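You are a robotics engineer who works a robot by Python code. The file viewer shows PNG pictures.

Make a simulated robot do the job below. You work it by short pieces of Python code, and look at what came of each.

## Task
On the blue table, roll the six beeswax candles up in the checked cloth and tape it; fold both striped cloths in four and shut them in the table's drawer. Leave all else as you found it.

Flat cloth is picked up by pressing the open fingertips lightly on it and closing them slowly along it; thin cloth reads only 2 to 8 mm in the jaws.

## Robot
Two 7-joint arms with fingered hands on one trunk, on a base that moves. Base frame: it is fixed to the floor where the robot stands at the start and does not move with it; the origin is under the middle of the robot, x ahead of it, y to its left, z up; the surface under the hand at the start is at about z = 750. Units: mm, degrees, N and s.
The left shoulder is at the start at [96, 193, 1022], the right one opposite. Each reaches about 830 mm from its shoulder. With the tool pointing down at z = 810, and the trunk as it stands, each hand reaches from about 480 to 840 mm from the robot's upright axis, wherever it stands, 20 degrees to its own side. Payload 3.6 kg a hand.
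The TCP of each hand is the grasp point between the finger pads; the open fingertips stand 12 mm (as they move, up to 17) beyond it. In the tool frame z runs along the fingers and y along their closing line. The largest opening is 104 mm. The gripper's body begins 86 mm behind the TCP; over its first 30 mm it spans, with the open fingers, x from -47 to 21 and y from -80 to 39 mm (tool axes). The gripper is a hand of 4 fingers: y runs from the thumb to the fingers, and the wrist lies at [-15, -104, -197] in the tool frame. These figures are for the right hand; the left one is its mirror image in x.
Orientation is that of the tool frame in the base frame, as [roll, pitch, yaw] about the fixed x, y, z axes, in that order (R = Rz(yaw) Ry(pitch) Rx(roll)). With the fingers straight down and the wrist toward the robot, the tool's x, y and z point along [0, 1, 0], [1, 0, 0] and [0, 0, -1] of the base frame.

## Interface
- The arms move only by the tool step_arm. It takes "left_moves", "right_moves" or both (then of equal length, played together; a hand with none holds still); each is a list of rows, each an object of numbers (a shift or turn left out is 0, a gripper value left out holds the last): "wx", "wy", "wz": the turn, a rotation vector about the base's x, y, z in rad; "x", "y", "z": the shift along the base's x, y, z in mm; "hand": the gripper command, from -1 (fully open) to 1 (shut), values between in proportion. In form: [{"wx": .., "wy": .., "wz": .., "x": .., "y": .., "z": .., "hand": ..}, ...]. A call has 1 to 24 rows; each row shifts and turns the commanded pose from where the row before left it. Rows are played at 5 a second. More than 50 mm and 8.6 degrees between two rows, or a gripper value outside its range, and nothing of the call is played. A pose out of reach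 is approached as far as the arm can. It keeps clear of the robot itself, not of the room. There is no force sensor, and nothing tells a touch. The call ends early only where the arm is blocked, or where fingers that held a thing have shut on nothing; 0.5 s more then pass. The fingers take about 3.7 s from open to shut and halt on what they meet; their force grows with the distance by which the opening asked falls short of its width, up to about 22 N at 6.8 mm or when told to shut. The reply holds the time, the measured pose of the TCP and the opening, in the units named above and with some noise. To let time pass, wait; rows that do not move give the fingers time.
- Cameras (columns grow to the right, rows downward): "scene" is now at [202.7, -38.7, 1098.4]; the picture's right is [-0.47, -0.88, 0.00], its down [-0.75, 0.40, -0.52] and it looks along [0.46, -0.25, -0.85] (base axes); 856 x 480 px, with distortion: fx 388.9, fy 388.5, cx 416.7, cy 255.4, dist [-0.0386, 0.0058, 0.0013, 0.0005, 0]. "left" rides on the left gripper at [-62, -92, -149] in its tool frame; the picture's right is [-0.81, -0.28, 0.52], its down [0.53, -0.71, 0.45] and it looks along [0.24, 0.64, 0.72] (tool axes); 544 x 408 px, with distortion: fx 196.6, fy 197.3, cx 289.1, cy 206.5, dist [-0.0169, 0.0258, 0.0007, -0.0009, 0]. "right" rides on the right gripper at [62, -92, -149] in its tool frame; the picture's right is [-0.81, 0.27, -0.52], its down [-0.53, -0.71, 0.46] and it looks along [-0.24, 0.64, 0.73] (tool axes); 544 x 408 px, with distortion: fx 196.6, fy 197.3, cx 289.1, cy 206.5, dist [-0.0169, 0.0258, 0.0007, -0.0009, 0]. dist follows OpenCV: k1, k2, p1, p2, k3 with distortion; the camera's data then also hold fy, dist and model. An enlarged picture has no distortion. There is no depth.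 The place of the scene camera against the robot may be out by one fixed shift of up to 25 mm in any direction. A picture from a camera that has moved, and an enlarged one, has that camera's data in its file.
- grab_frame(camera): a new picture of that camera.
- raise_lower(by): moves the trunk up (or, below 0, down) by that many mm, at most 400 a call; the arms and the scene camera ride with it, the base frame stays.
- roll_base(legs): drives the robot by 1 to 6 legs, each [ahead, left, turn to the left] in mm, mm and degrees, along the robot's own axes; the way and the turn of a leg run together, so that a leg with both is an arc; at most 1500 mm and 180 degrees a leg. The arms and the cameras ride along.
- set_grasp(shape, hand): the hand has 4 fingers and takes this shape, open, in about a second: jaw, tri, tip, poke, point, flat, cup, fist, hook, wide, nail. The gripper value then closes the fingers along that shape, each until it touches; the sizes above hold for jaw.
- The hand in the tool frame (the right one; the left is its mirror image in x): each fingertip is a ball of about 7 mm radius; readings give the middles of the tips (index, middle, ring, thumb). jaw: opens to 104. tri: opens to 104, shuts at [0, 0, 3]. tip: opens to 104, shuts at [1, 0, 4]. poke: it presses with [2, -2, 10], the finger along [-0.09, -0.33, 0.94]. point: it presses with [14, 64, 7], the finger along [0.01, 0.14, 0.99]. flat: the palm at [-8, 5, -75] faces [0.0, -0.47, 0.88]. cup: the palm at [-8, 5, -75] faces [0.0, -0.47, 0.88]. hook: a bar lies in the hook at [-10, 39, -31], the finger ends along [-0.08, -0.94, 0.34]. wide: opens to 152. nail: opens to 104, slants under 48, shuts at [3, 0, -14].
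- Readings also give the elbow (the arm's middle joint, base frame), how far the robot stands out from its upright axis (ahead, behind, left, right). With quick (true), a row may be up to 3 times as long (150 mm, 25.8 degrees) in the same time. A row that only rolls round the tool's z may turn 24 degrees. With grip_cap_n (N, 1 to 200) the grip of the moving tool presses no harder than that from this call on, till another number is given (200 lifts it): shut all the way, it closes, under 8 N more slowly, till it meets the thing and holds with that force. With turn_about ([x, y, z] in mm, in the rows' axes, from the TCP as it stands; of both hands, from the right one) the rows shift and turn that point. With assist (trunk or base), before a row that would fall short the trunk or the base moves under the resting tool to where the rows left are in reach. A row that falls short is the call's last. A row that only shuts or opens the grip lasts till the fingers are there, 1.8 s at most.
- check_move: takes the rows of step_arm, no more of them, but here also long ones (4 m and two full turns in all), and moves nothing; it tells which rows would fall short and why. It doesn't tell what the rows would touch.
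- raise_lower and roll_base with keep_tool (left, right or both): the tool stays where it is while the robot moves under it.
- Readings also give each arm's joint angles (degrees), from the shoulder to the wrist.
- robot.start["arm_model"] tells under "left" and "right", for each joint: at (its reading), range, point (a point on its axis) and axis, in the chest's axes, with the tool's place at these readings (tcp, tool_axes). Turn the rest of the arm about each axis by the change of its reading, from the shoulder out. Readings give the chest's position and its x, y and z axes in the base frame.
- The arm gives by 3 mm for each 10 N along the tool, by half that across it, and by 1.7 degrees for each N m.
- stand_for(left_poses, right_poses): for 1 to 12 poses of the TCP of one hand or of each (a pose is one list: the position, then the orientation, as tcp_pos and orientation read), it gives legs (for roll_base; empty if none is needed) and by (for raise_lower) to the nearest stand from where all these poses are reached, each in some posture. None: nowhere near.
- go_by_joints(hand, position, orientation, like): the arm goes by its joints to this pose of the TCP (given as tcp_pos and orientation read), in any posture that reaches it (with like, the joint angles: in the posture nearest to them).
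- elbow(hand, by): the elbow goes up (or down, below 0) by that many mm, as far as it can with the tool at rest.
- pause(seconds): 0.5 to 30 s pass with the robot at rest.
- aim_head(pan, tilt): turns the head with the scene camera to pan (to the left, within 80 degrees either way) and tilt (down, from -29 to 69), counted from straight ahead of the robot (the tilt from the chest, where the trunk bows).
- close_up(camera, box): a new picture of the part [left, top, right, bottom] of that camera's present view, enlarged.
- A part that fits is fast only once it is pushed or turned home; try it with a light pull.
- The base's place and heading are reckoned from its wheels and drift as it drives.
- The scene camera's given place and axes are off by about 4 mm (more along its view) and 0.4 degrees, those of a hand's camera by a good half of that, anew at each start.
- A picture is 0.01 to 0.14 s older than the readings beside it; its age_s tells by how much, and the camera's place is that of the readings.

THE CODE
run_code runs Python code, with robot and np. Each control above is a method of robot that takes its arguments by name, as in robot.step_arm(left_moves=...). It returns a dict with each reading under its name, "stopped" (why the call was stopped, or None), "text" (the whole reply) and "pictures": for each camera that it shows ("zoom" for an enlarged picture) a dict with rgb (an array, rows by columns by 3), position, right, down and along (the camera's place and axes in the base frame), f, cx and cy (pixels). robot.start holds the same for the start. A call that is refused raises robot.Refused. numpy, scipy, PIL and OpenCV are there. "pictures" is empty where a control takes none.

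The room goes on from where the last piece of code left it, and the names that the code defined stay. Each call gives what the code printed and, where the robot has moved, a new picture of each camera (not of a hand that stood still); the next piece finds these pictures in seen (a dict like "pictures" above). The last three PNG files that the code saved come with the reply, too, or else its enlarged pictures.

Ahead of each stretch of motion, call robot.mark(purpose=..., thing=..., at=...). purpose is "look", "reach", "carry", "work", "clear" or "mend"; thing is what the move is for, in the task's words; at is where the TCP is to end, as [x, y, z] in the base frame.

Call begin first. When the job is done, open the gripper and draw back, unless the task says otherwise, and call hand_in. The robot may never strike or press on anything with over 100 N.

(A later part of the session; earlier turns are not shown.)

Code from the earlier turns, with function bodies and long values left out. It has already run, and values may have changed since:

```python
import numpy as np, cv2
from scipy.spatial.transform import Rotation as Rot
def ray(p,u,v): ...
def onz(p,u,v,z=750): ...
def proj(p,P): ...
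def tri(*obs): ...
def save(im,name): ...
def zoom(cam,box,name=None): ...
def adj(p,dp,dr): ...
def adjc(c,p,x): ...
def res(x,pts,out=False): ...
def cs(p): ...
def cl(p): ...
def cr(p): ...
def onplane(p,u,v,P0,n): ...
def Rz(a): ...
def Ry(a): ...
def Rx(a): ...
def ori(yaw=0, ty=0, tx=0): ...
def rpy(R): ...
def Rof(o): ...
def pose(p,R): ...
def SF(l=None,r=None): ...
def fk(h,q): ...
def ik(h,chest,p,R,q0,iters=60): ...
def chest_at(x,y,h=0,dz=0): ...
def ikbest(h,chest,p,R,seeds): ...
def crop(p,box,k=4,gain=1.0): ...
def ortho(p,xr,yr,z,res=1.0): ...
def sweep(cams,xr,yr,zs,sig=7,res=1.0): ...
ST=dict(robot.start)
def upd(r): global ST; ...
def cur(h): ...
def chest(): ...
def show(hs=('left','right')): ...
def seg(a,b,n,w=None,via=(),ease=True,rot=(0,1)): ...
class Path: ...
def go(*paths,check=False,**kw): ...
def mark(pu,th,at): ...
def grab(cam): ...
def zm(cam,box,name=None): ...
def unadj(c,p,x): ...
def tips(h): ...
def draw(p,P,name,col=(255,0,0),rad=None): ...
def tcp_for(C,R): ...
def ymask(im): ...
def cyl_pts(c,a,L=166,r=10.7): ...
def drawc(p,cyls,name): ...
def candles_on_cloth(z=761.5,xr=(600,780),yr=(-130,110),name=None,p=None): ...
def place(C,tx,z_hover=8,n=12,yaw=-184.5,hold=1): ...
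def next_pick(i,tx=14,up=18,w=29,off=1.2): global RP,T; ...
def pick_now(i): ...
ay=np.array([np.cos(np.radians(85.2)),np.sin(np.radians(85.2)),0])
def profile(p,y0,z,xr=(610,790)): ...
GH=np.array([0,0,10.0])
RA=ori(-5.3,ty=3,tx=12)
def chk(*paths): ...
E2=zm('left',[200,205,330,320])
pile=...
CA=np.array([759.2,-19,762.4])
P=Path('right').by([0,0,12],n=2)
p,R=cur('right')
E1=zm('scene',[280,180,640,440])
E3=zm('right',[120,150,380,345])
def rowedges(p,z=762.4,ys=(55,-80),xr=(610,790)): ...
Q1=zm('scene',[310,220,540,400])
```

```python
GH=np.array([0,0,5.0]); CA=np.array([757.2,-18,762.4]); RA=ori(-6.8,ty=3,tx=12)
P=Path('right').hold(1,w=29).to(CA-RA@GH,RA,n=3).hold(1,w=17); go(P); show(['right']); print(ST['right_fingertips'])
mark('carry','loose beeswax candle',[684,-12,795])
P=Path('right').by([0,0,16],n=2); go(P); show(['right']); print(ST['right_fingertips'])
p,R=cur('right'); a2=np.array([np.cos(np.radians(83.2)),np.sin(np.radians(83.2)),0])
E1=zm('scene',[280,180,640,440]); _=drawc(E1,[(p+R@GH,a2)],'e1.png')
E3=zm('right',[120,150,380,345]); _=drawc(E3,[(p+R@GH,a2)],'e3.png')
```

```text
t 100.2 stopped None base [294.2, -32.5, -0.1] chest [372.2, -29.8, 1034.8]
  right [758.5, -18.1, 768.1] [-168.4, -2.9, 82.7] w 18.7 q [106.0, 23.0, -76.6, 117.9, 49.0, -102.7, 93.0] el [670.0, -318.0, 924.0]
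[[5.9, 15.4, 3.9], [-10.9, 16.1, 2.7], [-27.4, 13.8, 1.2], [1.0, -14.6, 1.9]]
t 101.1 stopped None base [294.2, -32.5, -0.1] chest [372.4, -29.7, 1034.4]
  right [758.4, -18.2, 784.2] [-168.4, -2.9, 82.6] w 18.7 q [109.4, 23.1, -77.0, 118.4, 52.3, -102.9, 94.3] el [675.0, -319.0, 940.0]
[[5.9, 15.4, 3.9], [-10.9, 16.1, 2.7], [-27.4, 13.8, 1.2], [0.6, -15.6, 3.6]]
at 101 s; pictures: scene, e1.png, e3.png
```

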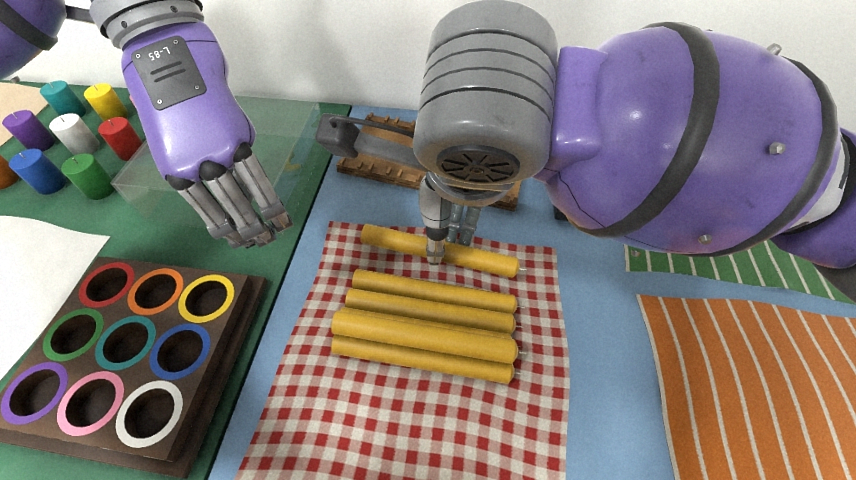

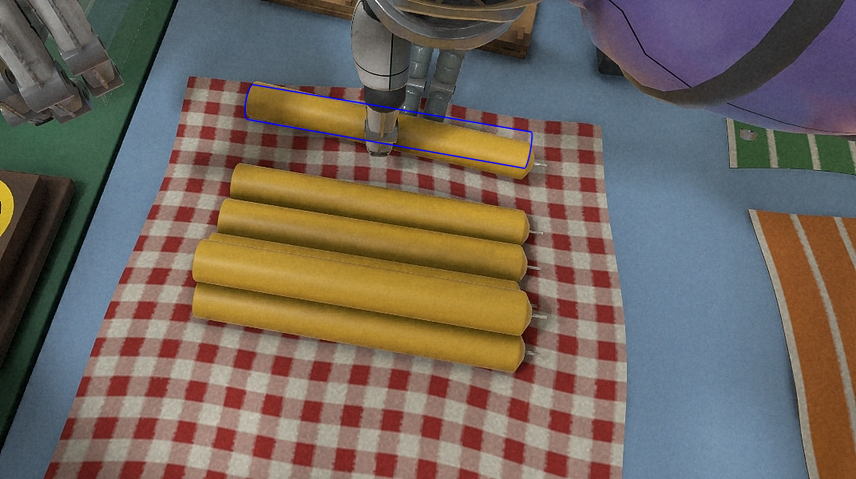

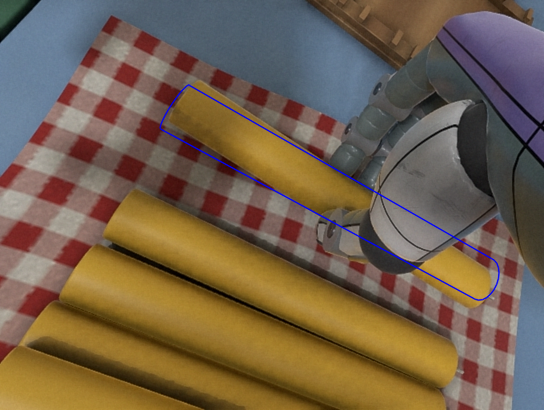

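```python
Le,e1=tri((E1,251,99),(E3,184,103)); Re,e2=tri((E1,528,163),(E3,477,285)); print(Le,e1,Re,e2,np.linalg.norm(Le-Re))
p,R=cur('right'); gc=R.T@((Le+Re)/2-p); ga=R.T@(Le-Re); ga/=np.linalg.norm(ga); print(gc,np.round(ga,3).tolist())
def align(R,ga,target):
    a=R@ga; v=np.cross(a,target); ang=np.arcsin(np.linalg.norm(v))
    return Rot.from_rotvec(v/np.linalg.norm(v)*ang).as_matrix()@R
RE=align(ori(-5,ty=3,tx=28),ga,ay)
P=Path('right').to(np.array([679.7,-12,797])-RE@gc,RE,n=6,via=[[745,-17,812],[690,-13,818]])
t=chk(P)
if 'every row' in t:
    go(P); show(['right']); p,R=cur('right'); print(tips('right'))
    E1=zm('scene',[280,220,600,440]); _=drawc(E1,[(p+R@gc,R@ga)],'e1.png')
    E3=zm('right',[120,150,380,345]); _=drawc(E3,[(p+R@gc,R@ga),pile[4]],'e3.png')
    E2=zm('left',[200,180,340,320]); _=drawc(E2,[(p+R@gc,R@ga),pile[4]],'e2.png')
```

```text
[770.   63.3 778.9] [1.2, 1.2] [ 744.4 -102.6  771.7] [0.9, 0.9] 168.02737519788627
[-2.   0.8  8.8] [1.0, 0.025, 0.003]
every row is in reach
right fingertips at the last pose, as now bent (base frame): [[696.0, -5.0, 794.0], [695.0, -22.0, 794.0], [693.0, -38.0, 797.0], [668.0, -9.0, 810.0]]
t 102.7 stopped None base [294.2, -32.5, -0.1] chest [372.6, -29.7, 1033.6]
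  right [683.1, -9.9, 805.2] [-152.0, -0.6, 86.4] w 18.7 q [118.6, 22.1, -80.5, 119.6, 77.4, -100.1, 98.7] el [686.0, -313.0, 983.0]
[[695.2  -4.6 794.6]
 [694.5 -20.7 793. ]
 [693.  -37.9 797.4]
 [667.7  -8.4 809.4]]
at 103 s; pictures: scene, right, e1.png, e3.png, e2.png
```

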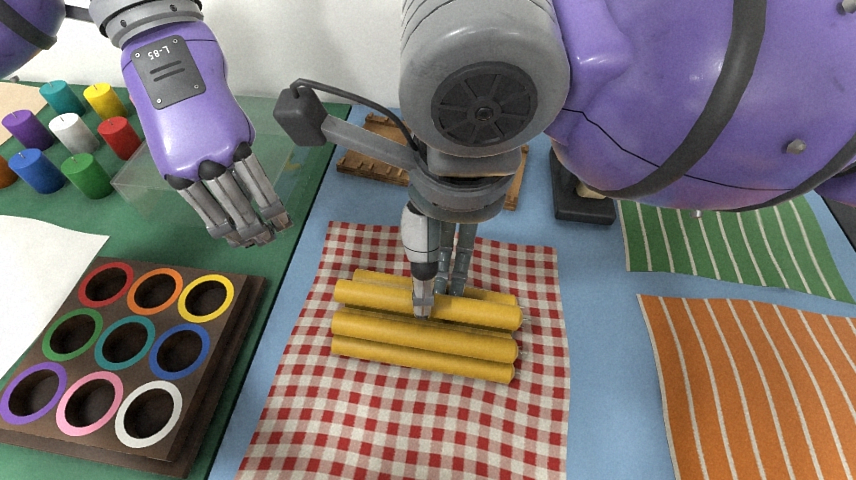

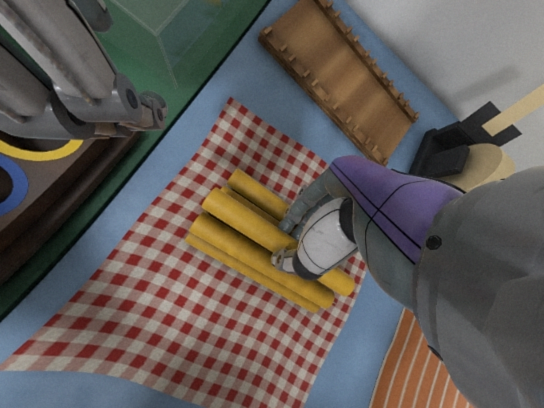

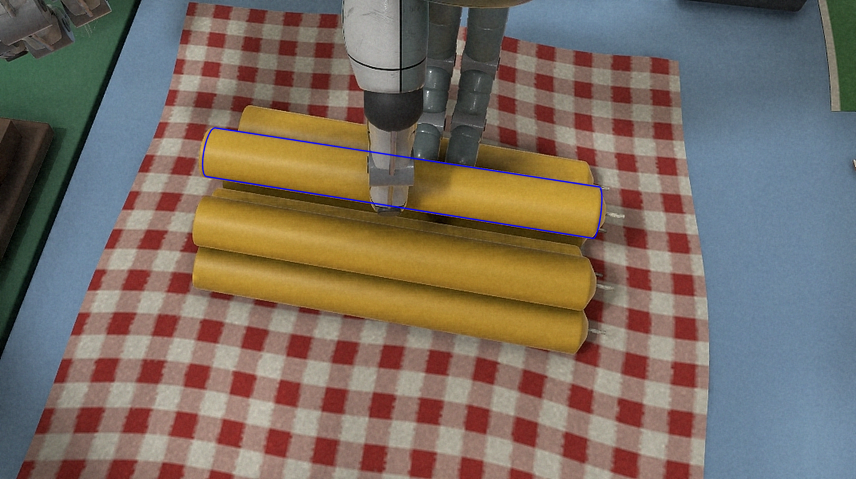

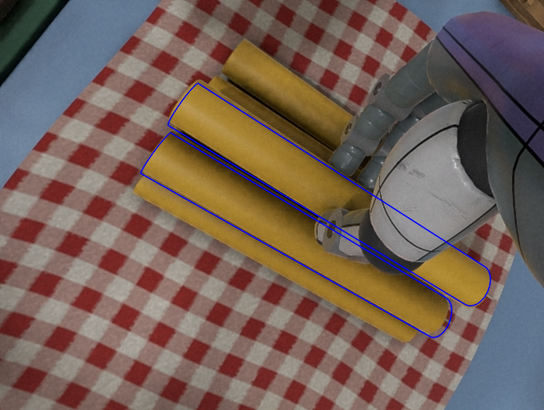

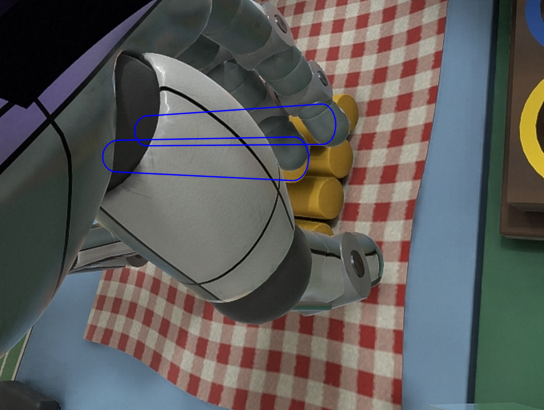

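```python
P=Path('right').by([0.2,0,-10.3],n=3).hold(1).hold(1,w=26); go(P); show(['right']); print(tips('right'))
E1=zm('scene',[280,220,600,440],'e1.png'); E3=zm('right',[120,150,380,345],'e3.png')
Q1=zm('scene',[310,220,540,400]); save(ortho(Q1,(610,790),(-130,110),762.4,0.3),'o1.png'); rowedges(Q1)
```

```text
t 104.6 stopped None base [294.2, -32.5, -0.1] chest [372.5, -29.7, 1033.6]
  right [684.0, -10.7, 794.8] [-152.0, -0.6, 86.4] w 25.4 q [117.5, 22.4, -81.4, 119.6, 75.8, -99.4, 98.4] el [685.0, -315.0, 977.0]
[[699.   -5.9 782. ]
 [699.1 -22.9 782.7]
 [699.3 -39.8 785.2]
 [664.2  -9.5 801.4]]
55 [732.5 724.  717.8 709.2 709.  696.2 691.2 675.  669.5 661.2 647.  637.8 633.2 625. ]
-80 [719.2 707.5 704.  650.2 636.2 614.2]
at 105 s; pictures: scene, right, e1.png, e3.png, o1.png
```

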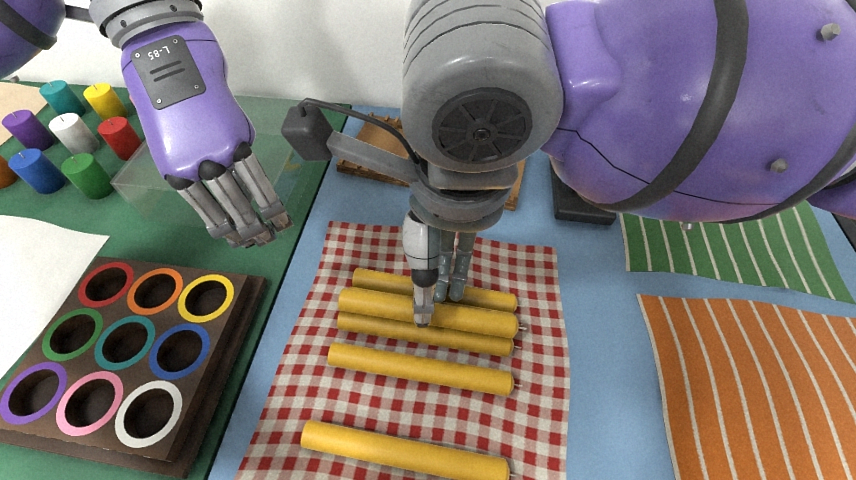

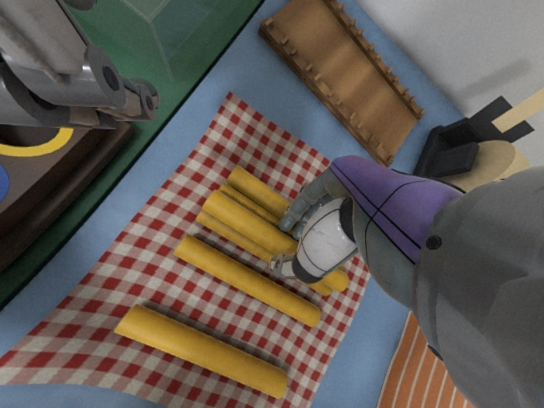

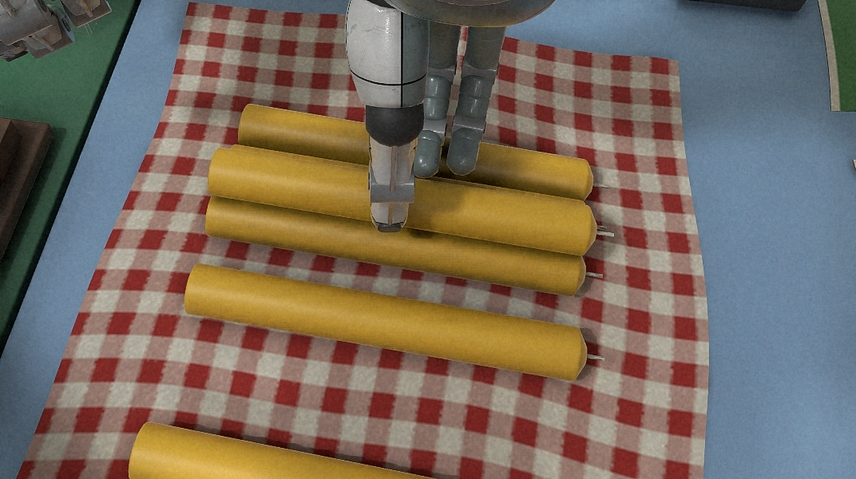

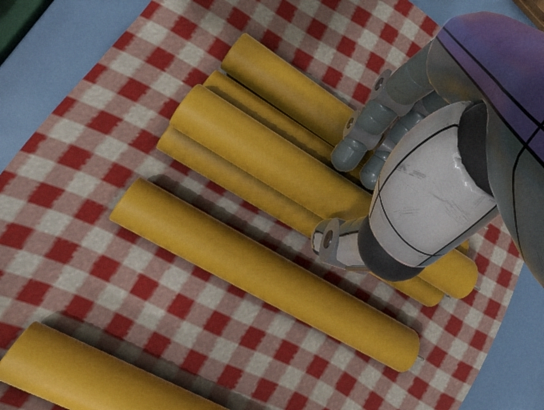

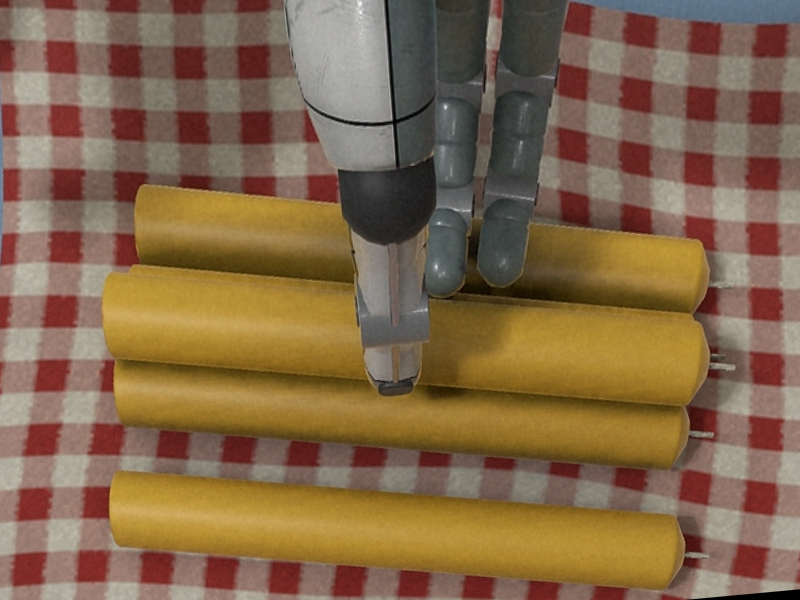

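```python
mark('mend','beeswax candles on the cloth',[679,-10,812])
PR=Path('right').by([5,0,16],n=2,ease=False).to([760,-230,860],ori(10,tx=10),n=9,via=[[700,-20,860]])
RQ=ori(-185.5,ty=5,tx=-1)
PL=Path('left').hold(4).to(np.array([679.2,-11,812]),RQ,n=9,via=[[690,20,860]])
t=chk(PL,PR)
if 'every row' in t:
    go(PL,PR); show()
    Q1=zm('scene',[290,220,560,480]); save(ortho(Q1,(540,790),(-130,110),762.4,0.35),'o1.png'); rowedges(Q1,xr=(560,790))
    E3=zm('left',[200,120,480,330],'e3.png')
```

```text
every row is in reach
left fingertips at the last pose, as now bent (base frame): [[657.0, -3.0, 808.0], [655.0, -20.0, 809.0], [653.0, -36.0, 815.0], [703.0, -13.0, 809.0]]
right fingertips at the last pose, as now bent (base frame): [[777.0, -220.0, 852.0], [780.0, -237.0, 852.0], [784.0, -254.0, 856.0], [739.0, -233.0, 861.0]]
t 108.1 stopped None base [294.2, -32.5, -0.1] chest [372.5, -29.7, 1034.0]
  left [678.8, -11.1, 812.0] [179.0, -5.0, -95.5] w 32.0 q [117.0, 21.5, -80.3, 98.1, 120.1, -104.2, -104.4] el [686.0, 250.0, 976.0]
  right [760.0, -230.1, 860.0] [-169.8, -0.1, 100.2] w 26.1 q [118.5, 65.4, -69.7, 128.6, 74.2, -85.4, 51.5] el [543.0, -495.0, 1010.0]
55 [732.5 724.2 718.  696.5 691.  675.2 669.5 661.5 647.  637.  634.2 625.2 574.2 560.5]
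-80 [719.  708.2 703.2 697.8 696.8 695.5 694.2 670.  669.8 669.  668.5 650.5 636.2 614.5 562.2]
at 108 s; pictures: scene, right, left, o1.png, e3.png
```

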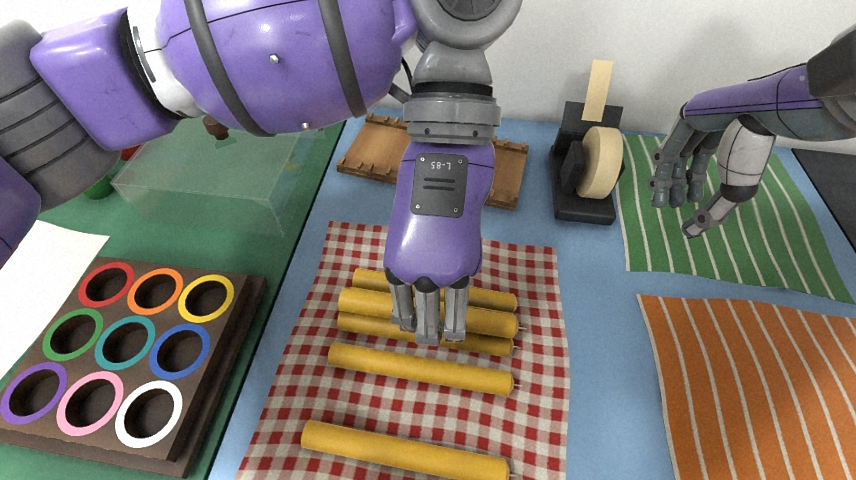

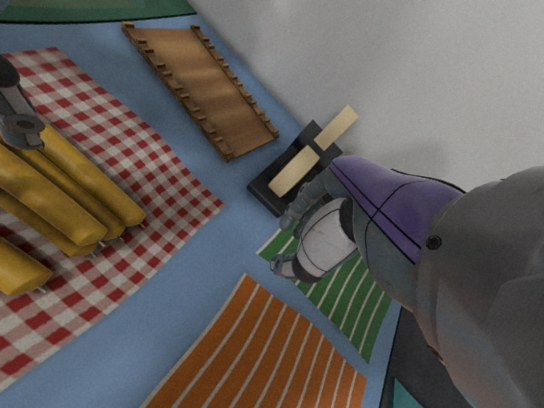

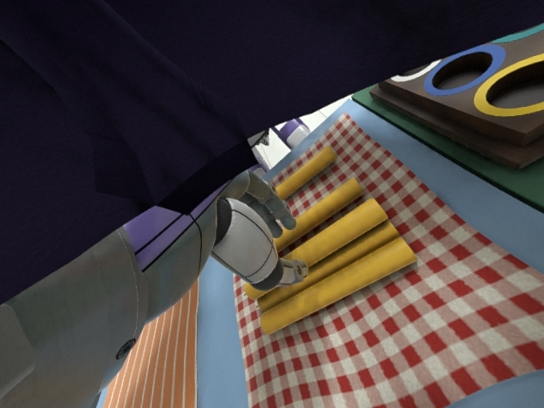

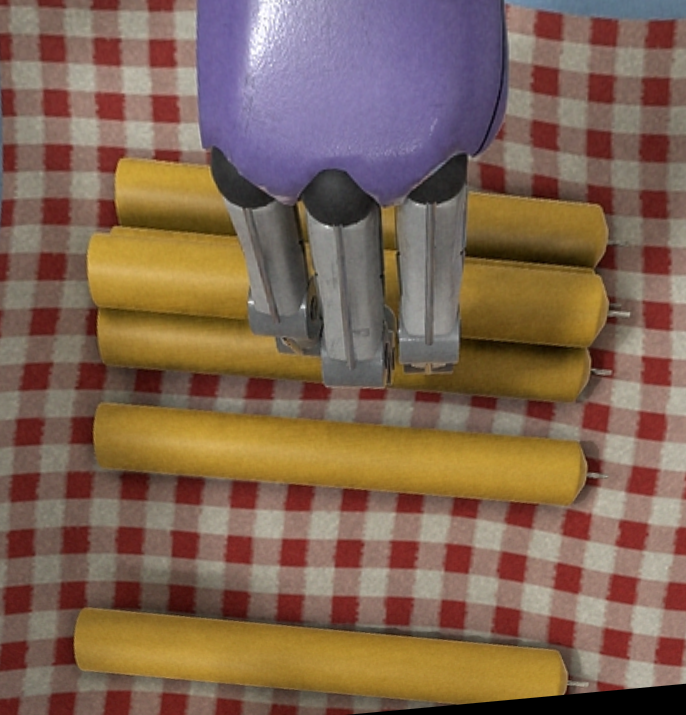

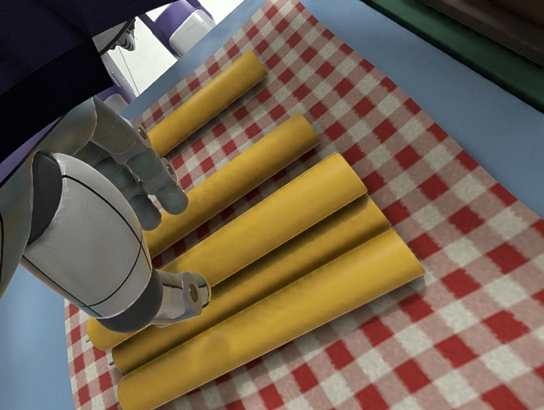

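```python
G=np.array([0,0,3.8]); RQ=ori(-186,ty=4,tx=-1)
P=Path('left').to(tcp_for([679.6,-12,781.8],RQ),RQ,n=3).hold(1,w=17); go(P); show(['left']); print(tips('left'))
P=Path('left').to(tcp_for([702.2,-13.8,786],RQ),RQ,n=4,via=[[680,-12,798],[702,-13.8,798]]); go(P); show(['left'])
p,R=cur('left'); ay=np.array([np.cos(np.radians(84.6)),np.sin(np.radians(84.6)),0])
E1=zm('scene',[280,220,600,440]); E3=zm('left',[200,150,420,315])
drawc(E1,[(p+R@G,ay)],'e1.png'); _=drawc(E3,[(p+R@G,ay),([713.2,-16,762.4],ay)],'e3.png'); print(p+R@G,tips('left'))
```

```text
t 110.3 stopped None base [294.2, -32.5, -0.1] chest [372.5, -29.8, 1033.7]
  left [679.9, -11.7, 785.3] [178.9, -4.1, -95.5] w 19.1 q [115.6, 20.9, -83.2, 96.9, 117.6, -102.6, -106.3] el [685.0, 247.0, 966.0]
[[664.2  -4.4 780.7]
 [662.9 -21.3 783.3]
 [663.2 -38.2 787.1]
 [696.  -12.5 783.1]]
t 111.6 stopped None base [294.2, -32.5, -0.1] chest [372.3, -29.8, 1034.9]
  left [703.1, -13.3, 790.2] [179.3, -4.0, -95.9] w 19.5 q [119.0, 19.2, -86.3, 90.9, 119.2, -102.8, -111.3] el [690.0, 238.0, 984.0]
[703.  -13.6 786.4] [[687.5  -5.9 785.5]
 [686.1 -22.4 787.8]
 [686.2 -39.7 791.8]
 [718.4 -15.7 787.8]]
at 112 s; pictures: scene, left, e1.png, e3.png
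```

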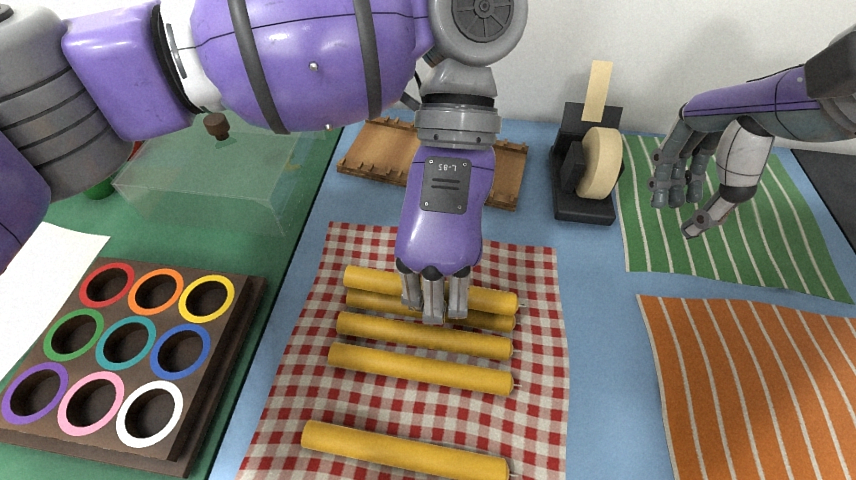

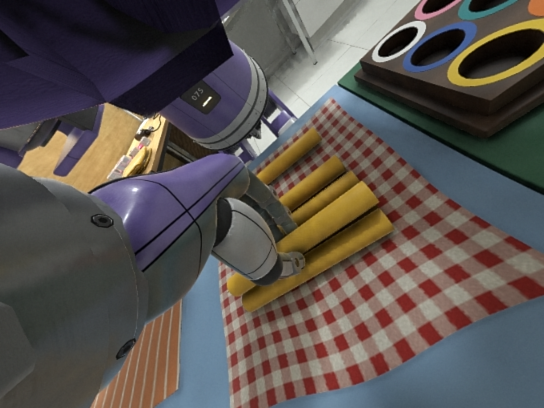

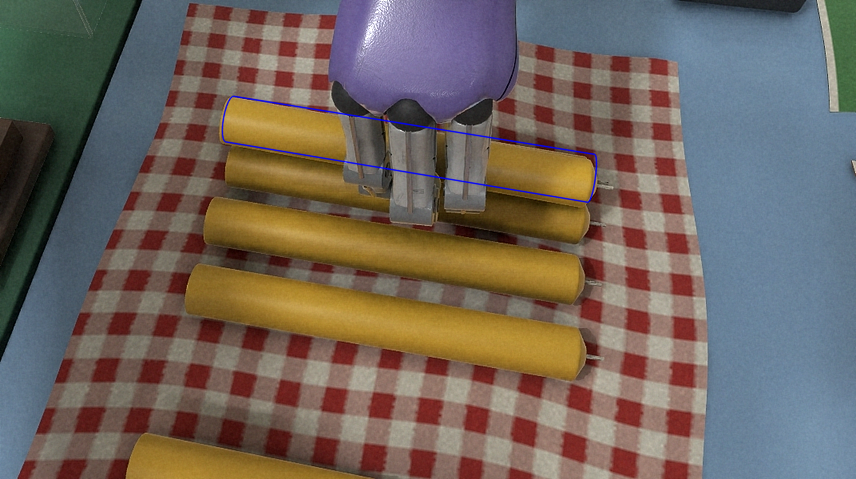

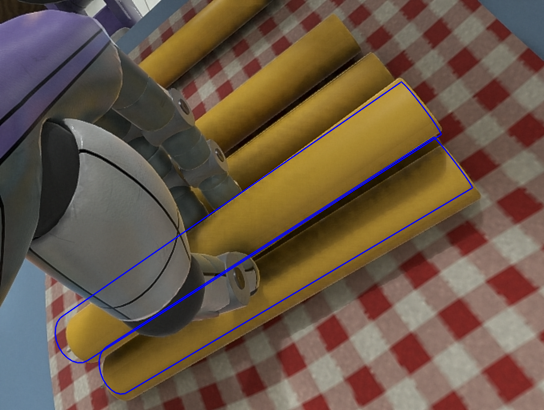

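```python
W1=zm('right',[0,170,180,305],'w1.png'); W2=zm('scene',[470,280,550,410],'w2.png')
```

```text
at 112 s; pictures: w1.png, w2.png
```

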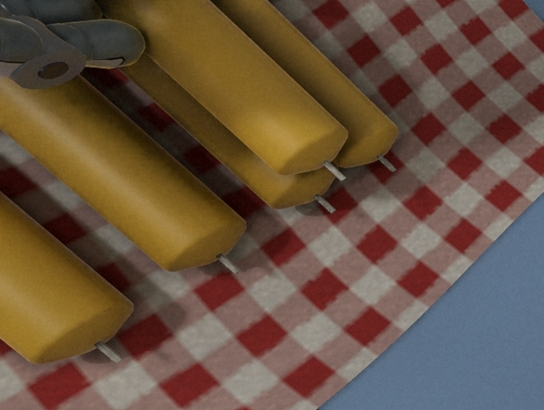

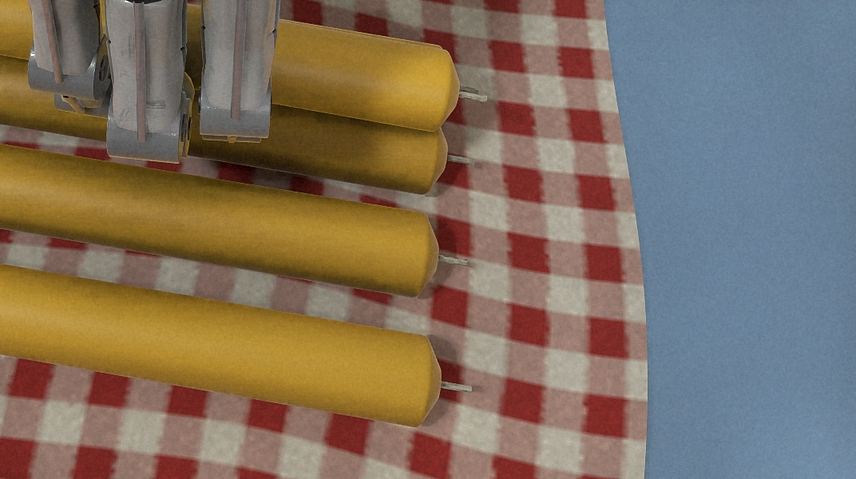

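```python
for n,a,b in [('D',(118,360),(472,388)),('c2',(237,272),(468,262)),('c3',(333,211),(475,163)),('E',(344,180),(487,98)),('c4',(394,171),(478,92))]:
    print(n,tri((W1,*a),(W2,*b)))
print(tri((E1,224,120),(E3,421,107)))
```

```text
D (array([ 624.8, -103. ,  760.2]), [0.8, 0.8])
c2 (array([ 657.4, -104.3,  760.1]), [0.6, 0.6])
c3 (array([ 686.4, -108.1,  759.3]), [0.7, 0.7])
E (array([ 695.4, -107.7,  779.1]), [0.2, 0.2])
c4 (array([ 708.1, -110.6,  759.4]), [0.4, 0.4])
(array([710.2,  70.5, 785.8]), [1.0, 1.0])
at 112 s; pictures: none, as the robot has not moved
```

```python
p,R=cur('left'); R2=Rx(-1.8)@R
P=Path('left').to(p+[0,0,-2.6],R2,n=2).hold(1).hold(1,w=28); go(P); print(tips('left'))
CC=np.array([559.3,-2.5,762]); RC=ori(-186,ty=2,tx=2)
mark('reach','loose beeswax candle',CC)
P=Path('left').by([0,0,18],n=2,ease=False).to(tcp_for(CC,RC)+[0,0,22],RC,n=7,via=[[690,-12,825],[565,-3,825]],w=32)
t=chk(P)
if 'every row' in t:
    go(P); show(['left'])
    Q1=zm('scene',[290,220,560,480]); save(ortho(Q1,(540,790),(-130,110),762.4,0.35),'o1.png'); rowedges(Q1,xr=(545,790))
    E3=zm('left',[200,120,480,330]); _=drawc(E3,[(CC,ay)],'e3.png')
```

```text
[[683.1  -5.6 783.4]
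 [680.7 -22.7 785.5]
 [678.6 -39.6 789.1]
 [723.7 -16.6 784. ]]
every row is in reach
left fingertips at the last pose, as now bent (base frame): [[539.0, 6.0, 783.0], [537.0, -11.0, 783.0], [534.0, -28.0, 787.0], [580.0, -4.0, 785.0]]
t 115.5 stopped None base [294.2, -32.5, -0.1] chest [372.7, -29.8, 1033.2]
  left [558.6, -2.5, 787.5] [-178.4, -2.4, -96.2] w 32.8 q [118.2, 25.1, -88.5, 125.9, 117.5, -87.8, -86.2] el [680.0, 269.0, 978.0]
55 [740.8 733.8 715.  706.  700.5 692.5 692.2 683.  677.5 660.5 655.  646.  645.2 635.8 631.8 623.5 574.2 560.8 559.  553.8]
-80 [743.  735.  682.8 680.2 679.  658.  656.8 634.2 633.5 612.  562.2 545.8]
at 116 s; pictures: scene, left, o1.png, e3.png
```

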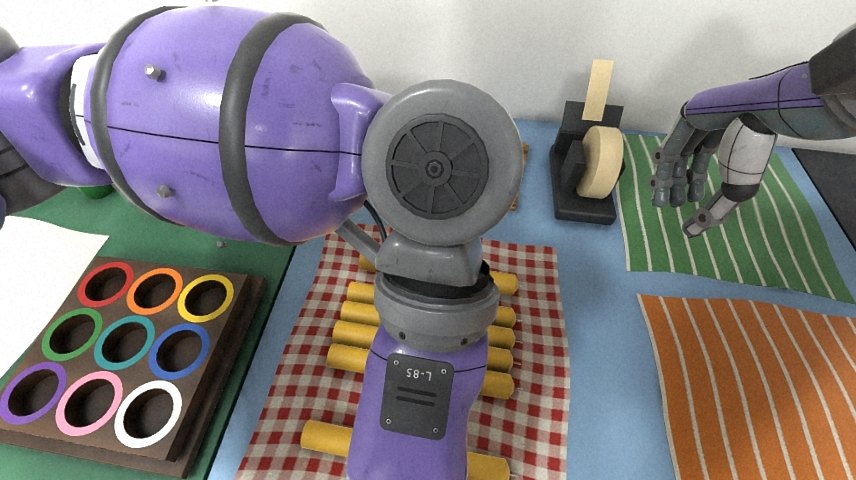

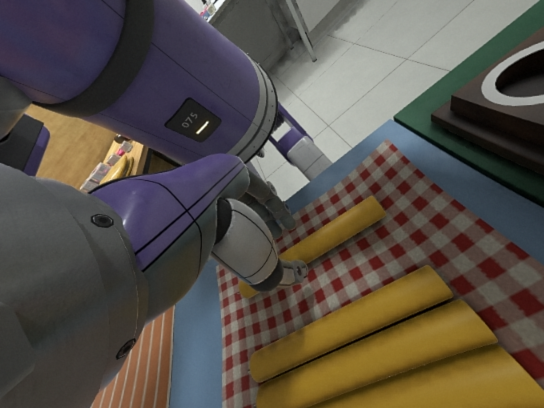

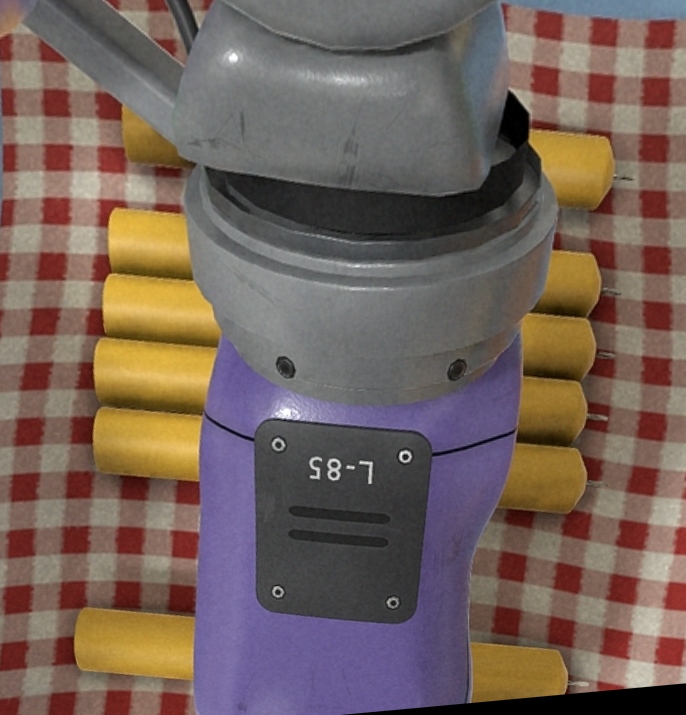

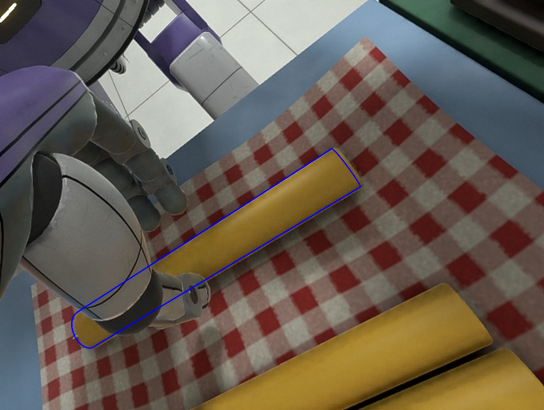

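```python
mark('reach','checked cloth',[512,25,790])
RL=ori(-140,ty=-4)
P=Path('left').to([600,20,820],RL,n=6,via=[[560,0,820]],w=42); t=chk(P)
if 'every row' in t:
    go(P)
    r=upd(robot.roll_base(legs=[[-74,15,0]])); show()
    r=upd(robot.aim_head(pan=0,tilt=56))
```

```text
every row is in reach
left fingertips at the last pose, as now bent (base frame): [[579.0, 10.0, 816.0], [589.0, -3.0, 815.0], [600.0, -16.0, 817.0], [618.0, 36.0, 818.0]]
t 118.5 stopped None base [217.7, -12.5, -0.1] chest [298.5, -15.2, 1034.0]
  left [526.2, 34.8, 820.3] [-179.8, 4.1, -50.1] w 41.7 q [121.6, 41.5, -85.5, 126.0, 120.5, -75.9, -57.7] el [567.0, 362.0, 1002.0]
  right [685.8, -215.8, 860.3] [-169.8, -0.1, 100.2] w 26.1 q [118.5, 65.4, -69.7, 128.6, 74.3, -85.4, 51.5] el [469.0, -480.0, 1010.0]
at 120 s; pictures: scene, right, left
```

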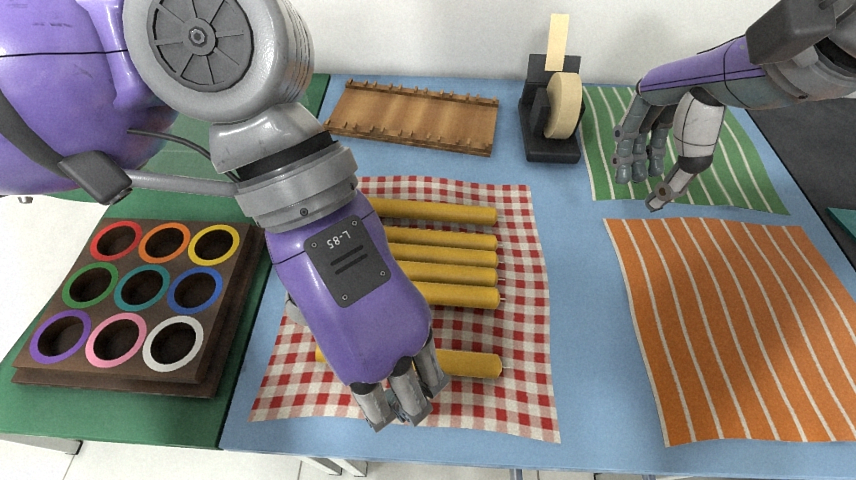

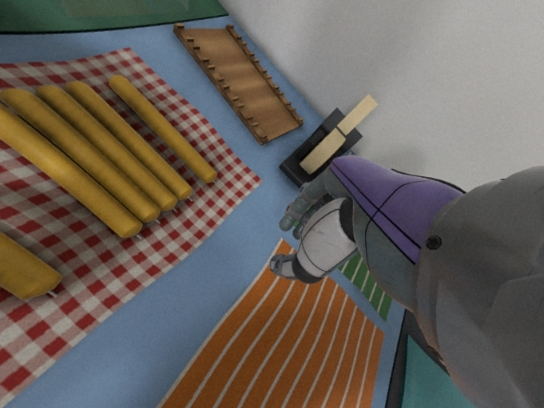

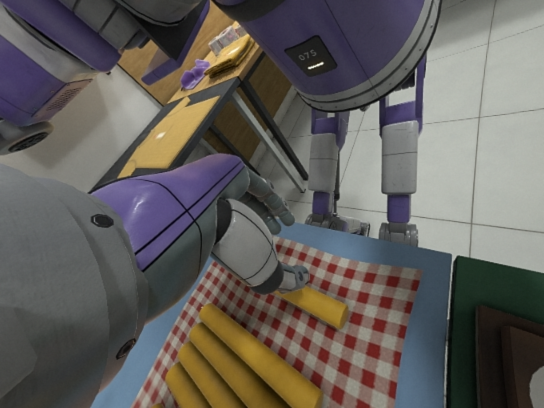

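```python
def grid(im,xr,yr,res,step=50):
    im=im.copy()
    for x in np.arange(np.ceil(xr[0]/step)*step,xr[1],step):
        r=int(round((xr[1]-x)/res)); cv2.line(im,(0,r),(im.shape[1],r),(255,255,0),1); cv2.putText(im,str(int(x)),(2,r-2),0,0.4,(0,0,0),1)
    for y in np.arange(np.ceil(yr[0]/step)*step,yr[1],step):
        c=int(round((yr[1]-y)/res)); cv2.line(im,(c,0),(c,im.shape[0]),(255,255,0),1); cv2.putText(im,str(int(y)),(c+2,12),0,0.4,(0,0,0),1)
    return im
def top(xr,yr,z=750.5,res=0.5,name='o1.png',p=None):
    if p is None:
        s=grab('scene'); uv=proj(s,[[x,y,z] for x in xr for y in yr]); lo=np.clip(uv.min(0),0,[855,479]); hi=np.clip(uv.max(0),0,[856,480])
        p=zm('scene',[lo[0],lo[1],hi[0],hi[1]])
    im=grid(ortho(p,xr,yr,z,res),xr,yr,res); save(im,name); return p
Q=top((460,900),(-260,180),res=0.55)
S=grab('scene'); print('oFL',onz(S,604,218),'gNL',onz(S,594,200),'cFR',onz(S,528,185),'cNR',onz(S,560,443),'cNL',onz(S,250,421))
RL=ori(-93,ty=-7); RR=ori(87,ty=7)
PL=Path('left').to([512,15,761],RL,n=4).by([0,0,70],n=1).to([640,20,850],ori(-93,tx=-25),n=3).to([705,20,790],ori(-93,tx=-25,ty=-20),n=3)
PR=Path('right').to([785,-45,761],RR,n=4).by([0,0,70],n=1).to([730,-45,850],ori(87,tx=-25),n=3).to([750,-45,810],ori(87,tx=-25),n=3)
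t=chk(PL,PR)
```

```text
oFL [ 737.9 -238.4  750. ] gNL [ 767.2 -233.7  750. ] cFR [ 792.2 -153.9  750. ] cNR [ 488.  -133.5  750. ] cNL [504.7 136.  750. ]
every row is in reach
left fingertips at the last pose, as now bent (base frame): [[697.0, -6.0, 800.0], [713.0, -9.0, 795.0], [730.0, -12.0, 793.0], [706.0, 45.0, 775.0]]
right fingertips at the last pose, as now bent (base frame): [[745.0, -25.0, 815.0], [762.0, -26.0, 815.0], [779.0, -28.0, 819.0], [749.0, -63.0, 798.0]]
at 120 s; pictures: scene, o1.png
```

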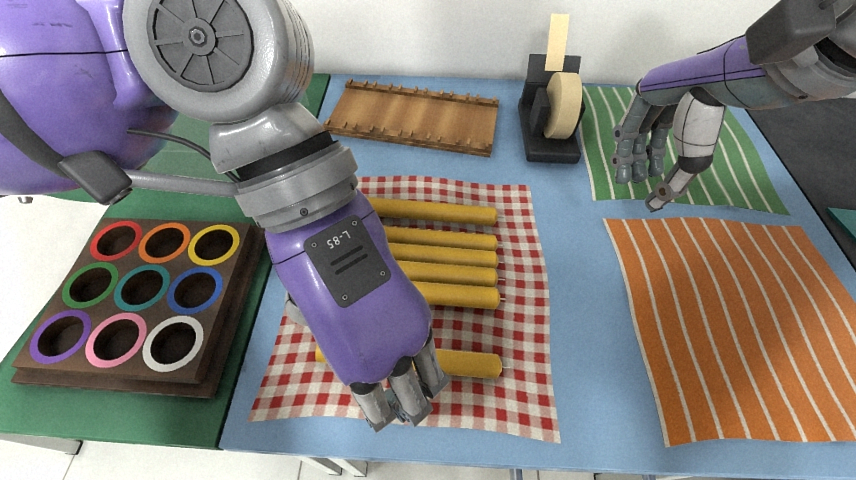

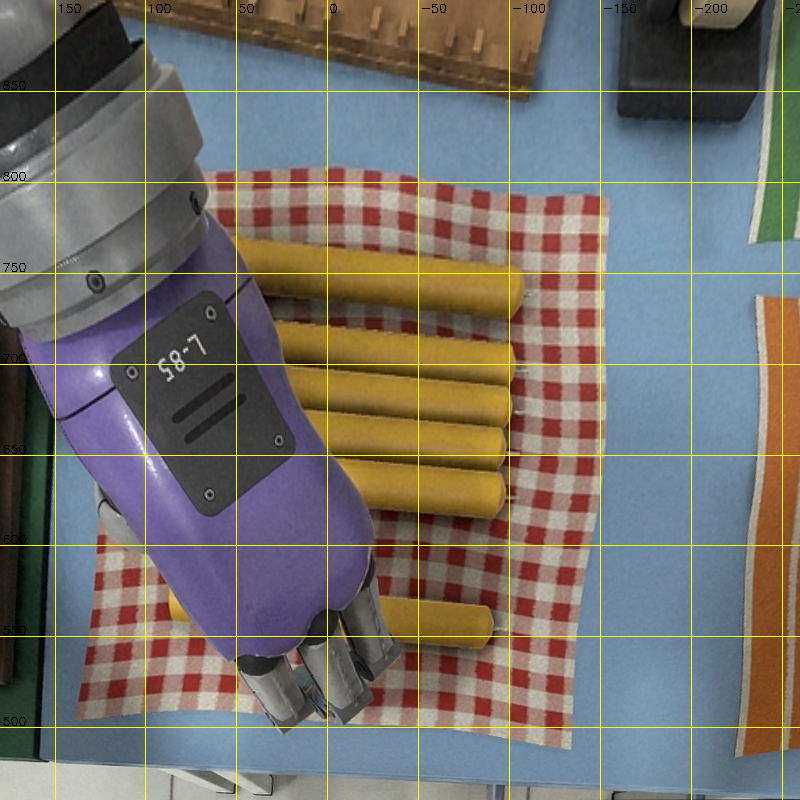

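```python
mark('reach','checked cloth',[520,12,761])
RL=ori(-95,ty=-7); RR=ori(85,ty=7)
PL=Path('left').to([506,12,767],RL,n=9,via=[[506,14,815]],rot=(0,0.8)).to([520,12,764],RL,n=4)
PR=Path('right').to([786,-38,764],RR,n=13,via=[[770,-80,850],[786,-38,810]],w=42,rot=(0,0.8))
go(PL,PR); show(); print(tips('left'),tips('right'))
```

```text
t 122.6 stopped None base [217.4, -12.5, -0.1] chest [298.6, -15.2, 1033.6]
  left [520.2, 12.5, 763.7] [179.8, 7.0, -5.0] w 42.1 q [116.5, 50.6, -94.3, 138.3, 89.0, -50.8, -9.0] el [532.0, 400.0, 980.0]
  right [785.8, -37.9, 764.2] [-179.7, -7.1, 175.0] w 41.7 q [107.4, 27.1, -69.2, 75.9, 99.3, -72.8, -40.9] el [592.0, -326.0, 935.0]
[[511.6 -14.6 760.3]
 [528.5 -16.  758.3]
 [544.7 -19.3 759.2]
 [522.5  41.5 760.4]] [[781.9  -9.7 760.3]
 [797.9 -11.3 758.7]
 [815.4 -12.4 760.5]
 [783.1 -66.5 760.8]]
at 123 s; pictures: scene, right, left
```

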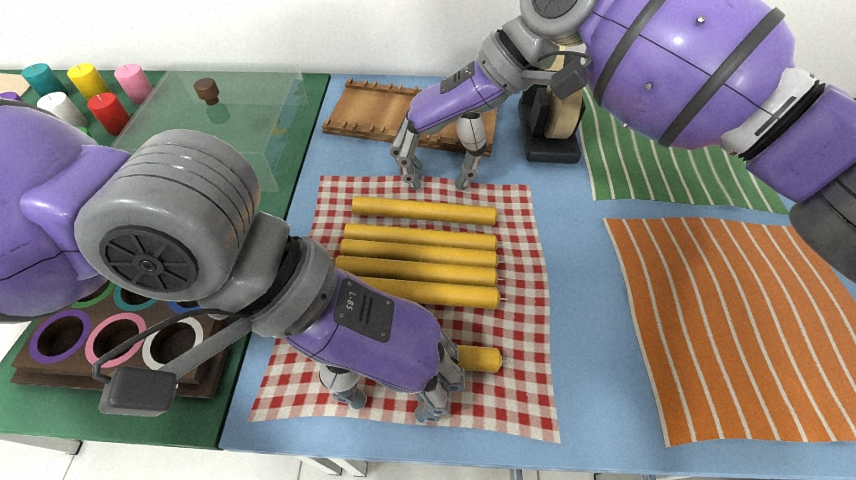

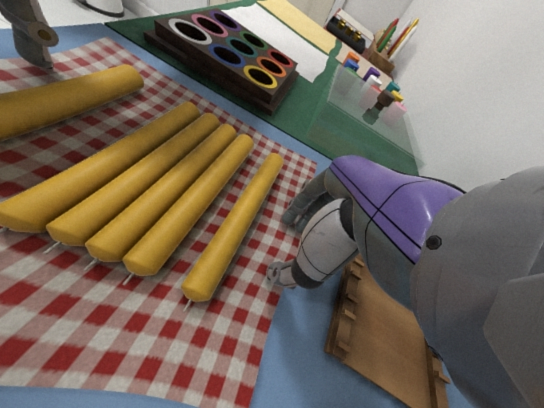

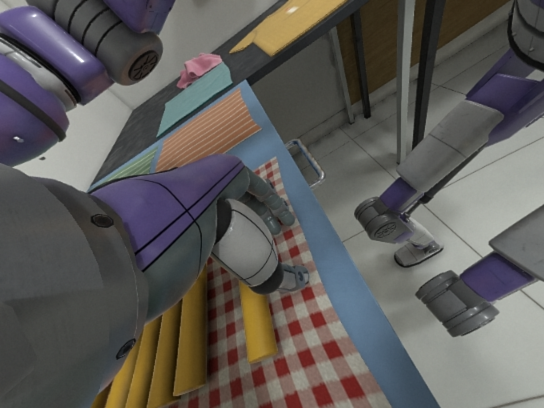

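```python
mark('work','checked cloth',[520,12,760])
RL=ori(-95,ty=-3,tx=-1.5); RR=ori(85,ty=3,tx=-1.5)
aL=cur('left'); aR=cur('right')
for z in (762,760.5,759):
    PL=Path('left',aL).to([520,12.5,z],RL,n=1); PR=Path('right',aR).to([786,-38,z],RR,n=1); go(PL,PR); aL=PL.a; aR=PR.a
    print(z,ST['left_tcp_pos'],ST['right_tcp_pos'],tips('left')[:,2],tips('right')[:,2])
```

```text
762 [520.4, 11.9, 762.7] [786.0, -38.0, 762.9] [759.3 758.5 760.5 758.9] [759.6 759.2 762.3 759. ]
760.5 [520.2, 11.9, 762.5] [785.6, -37.8, 762.9] [759.1 758.3 760.3 758.8] [759.6 759.2 762.2 759.2]
759 [520.3, 11.5, 762.8] [785.5, -37.4, 763.2] [759.3 758.5 760.5 759.2] [759.8 759.4 762.5 759.6]
at 124 s; pictures: scene, right, left
```

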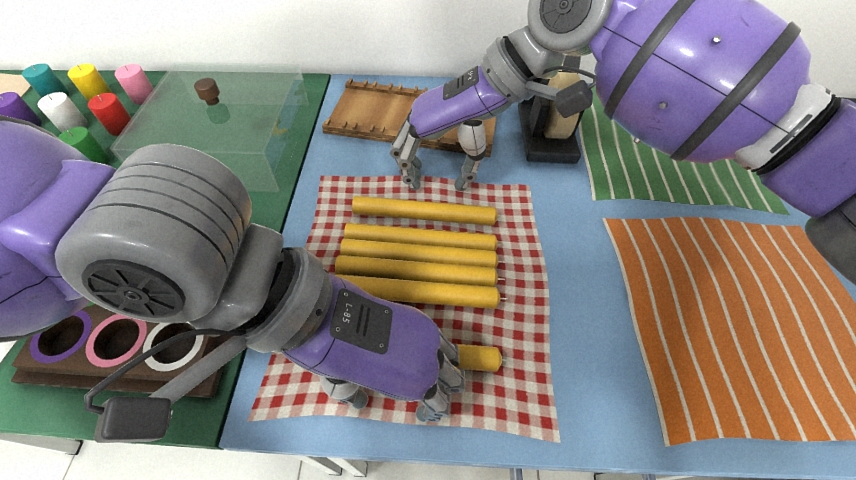

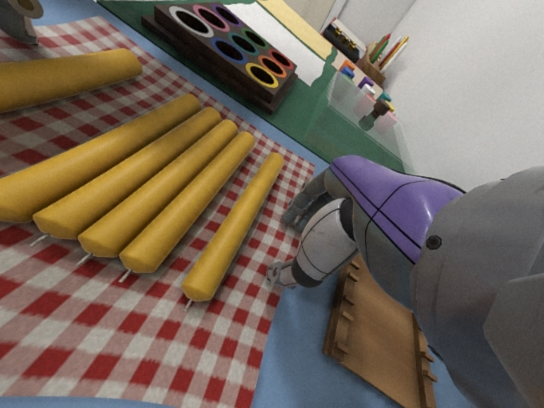

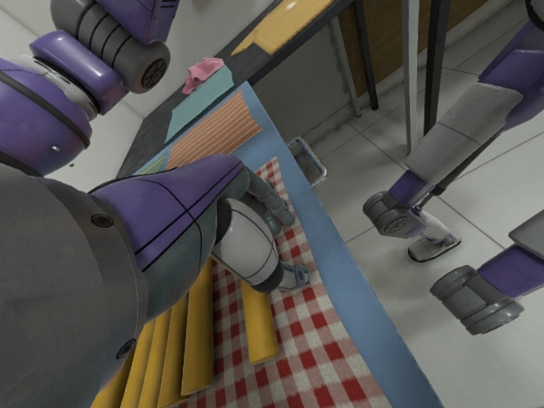

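```python
PL=Path('left',aL).to([520,12.5,761.2],RL,n=1); PR=Path('right',aR).to([786,-38,761.4],RR,n=1)
for w in (37,32,27,22,17,12,0):
    PL.hold(1,w=w); PR.hold(1,w=w)
go(PL,PR); show(); print(ST['left_fingertips'],ST['right_fingertips'])
E1=zm('scene',[330,130,560,260],'e1.png'); E2=zm('left',[230,160,390,320],'e2.png'); E3=zm('right',[190,170,350,320],'e3.png')
```

```text
t 128.8 stopped None base [217.4, -12.5, -0.1] chest [298.4, -15.3, 1034.2]
  left [520.2, 12.1, 762.2] [178.7, 2.8, -5.1] w 0.0 q [115.6, 52.1, -94.5, 141.1, 82.6, -49.2, -7.3] el [525.0, 405.0, 978.0]
  right [786.0, -37.8, 761.9] [178.1, -2.8, 175.2] w 3.5 q [106.2, 29.9, -69.6, 80.8, 97.9, -67.8, -41.5] el [584.0, -340.0, 932.0]
[[-7.0, 4.1, 5.8], [8.0, -0.5, 2.6], [28.2, -1.1, 0.1], [-2.2, -2.2, 2.3]] [[5.5, 10.1, 4.0], [-11.7, 7.9, 2.5], [-28.4, 4.6, 1.5], [0.4, 1.8, -1.2]]
at 129 s; pictures: scene, right, left, e1.png, e2.png, e3.png
```

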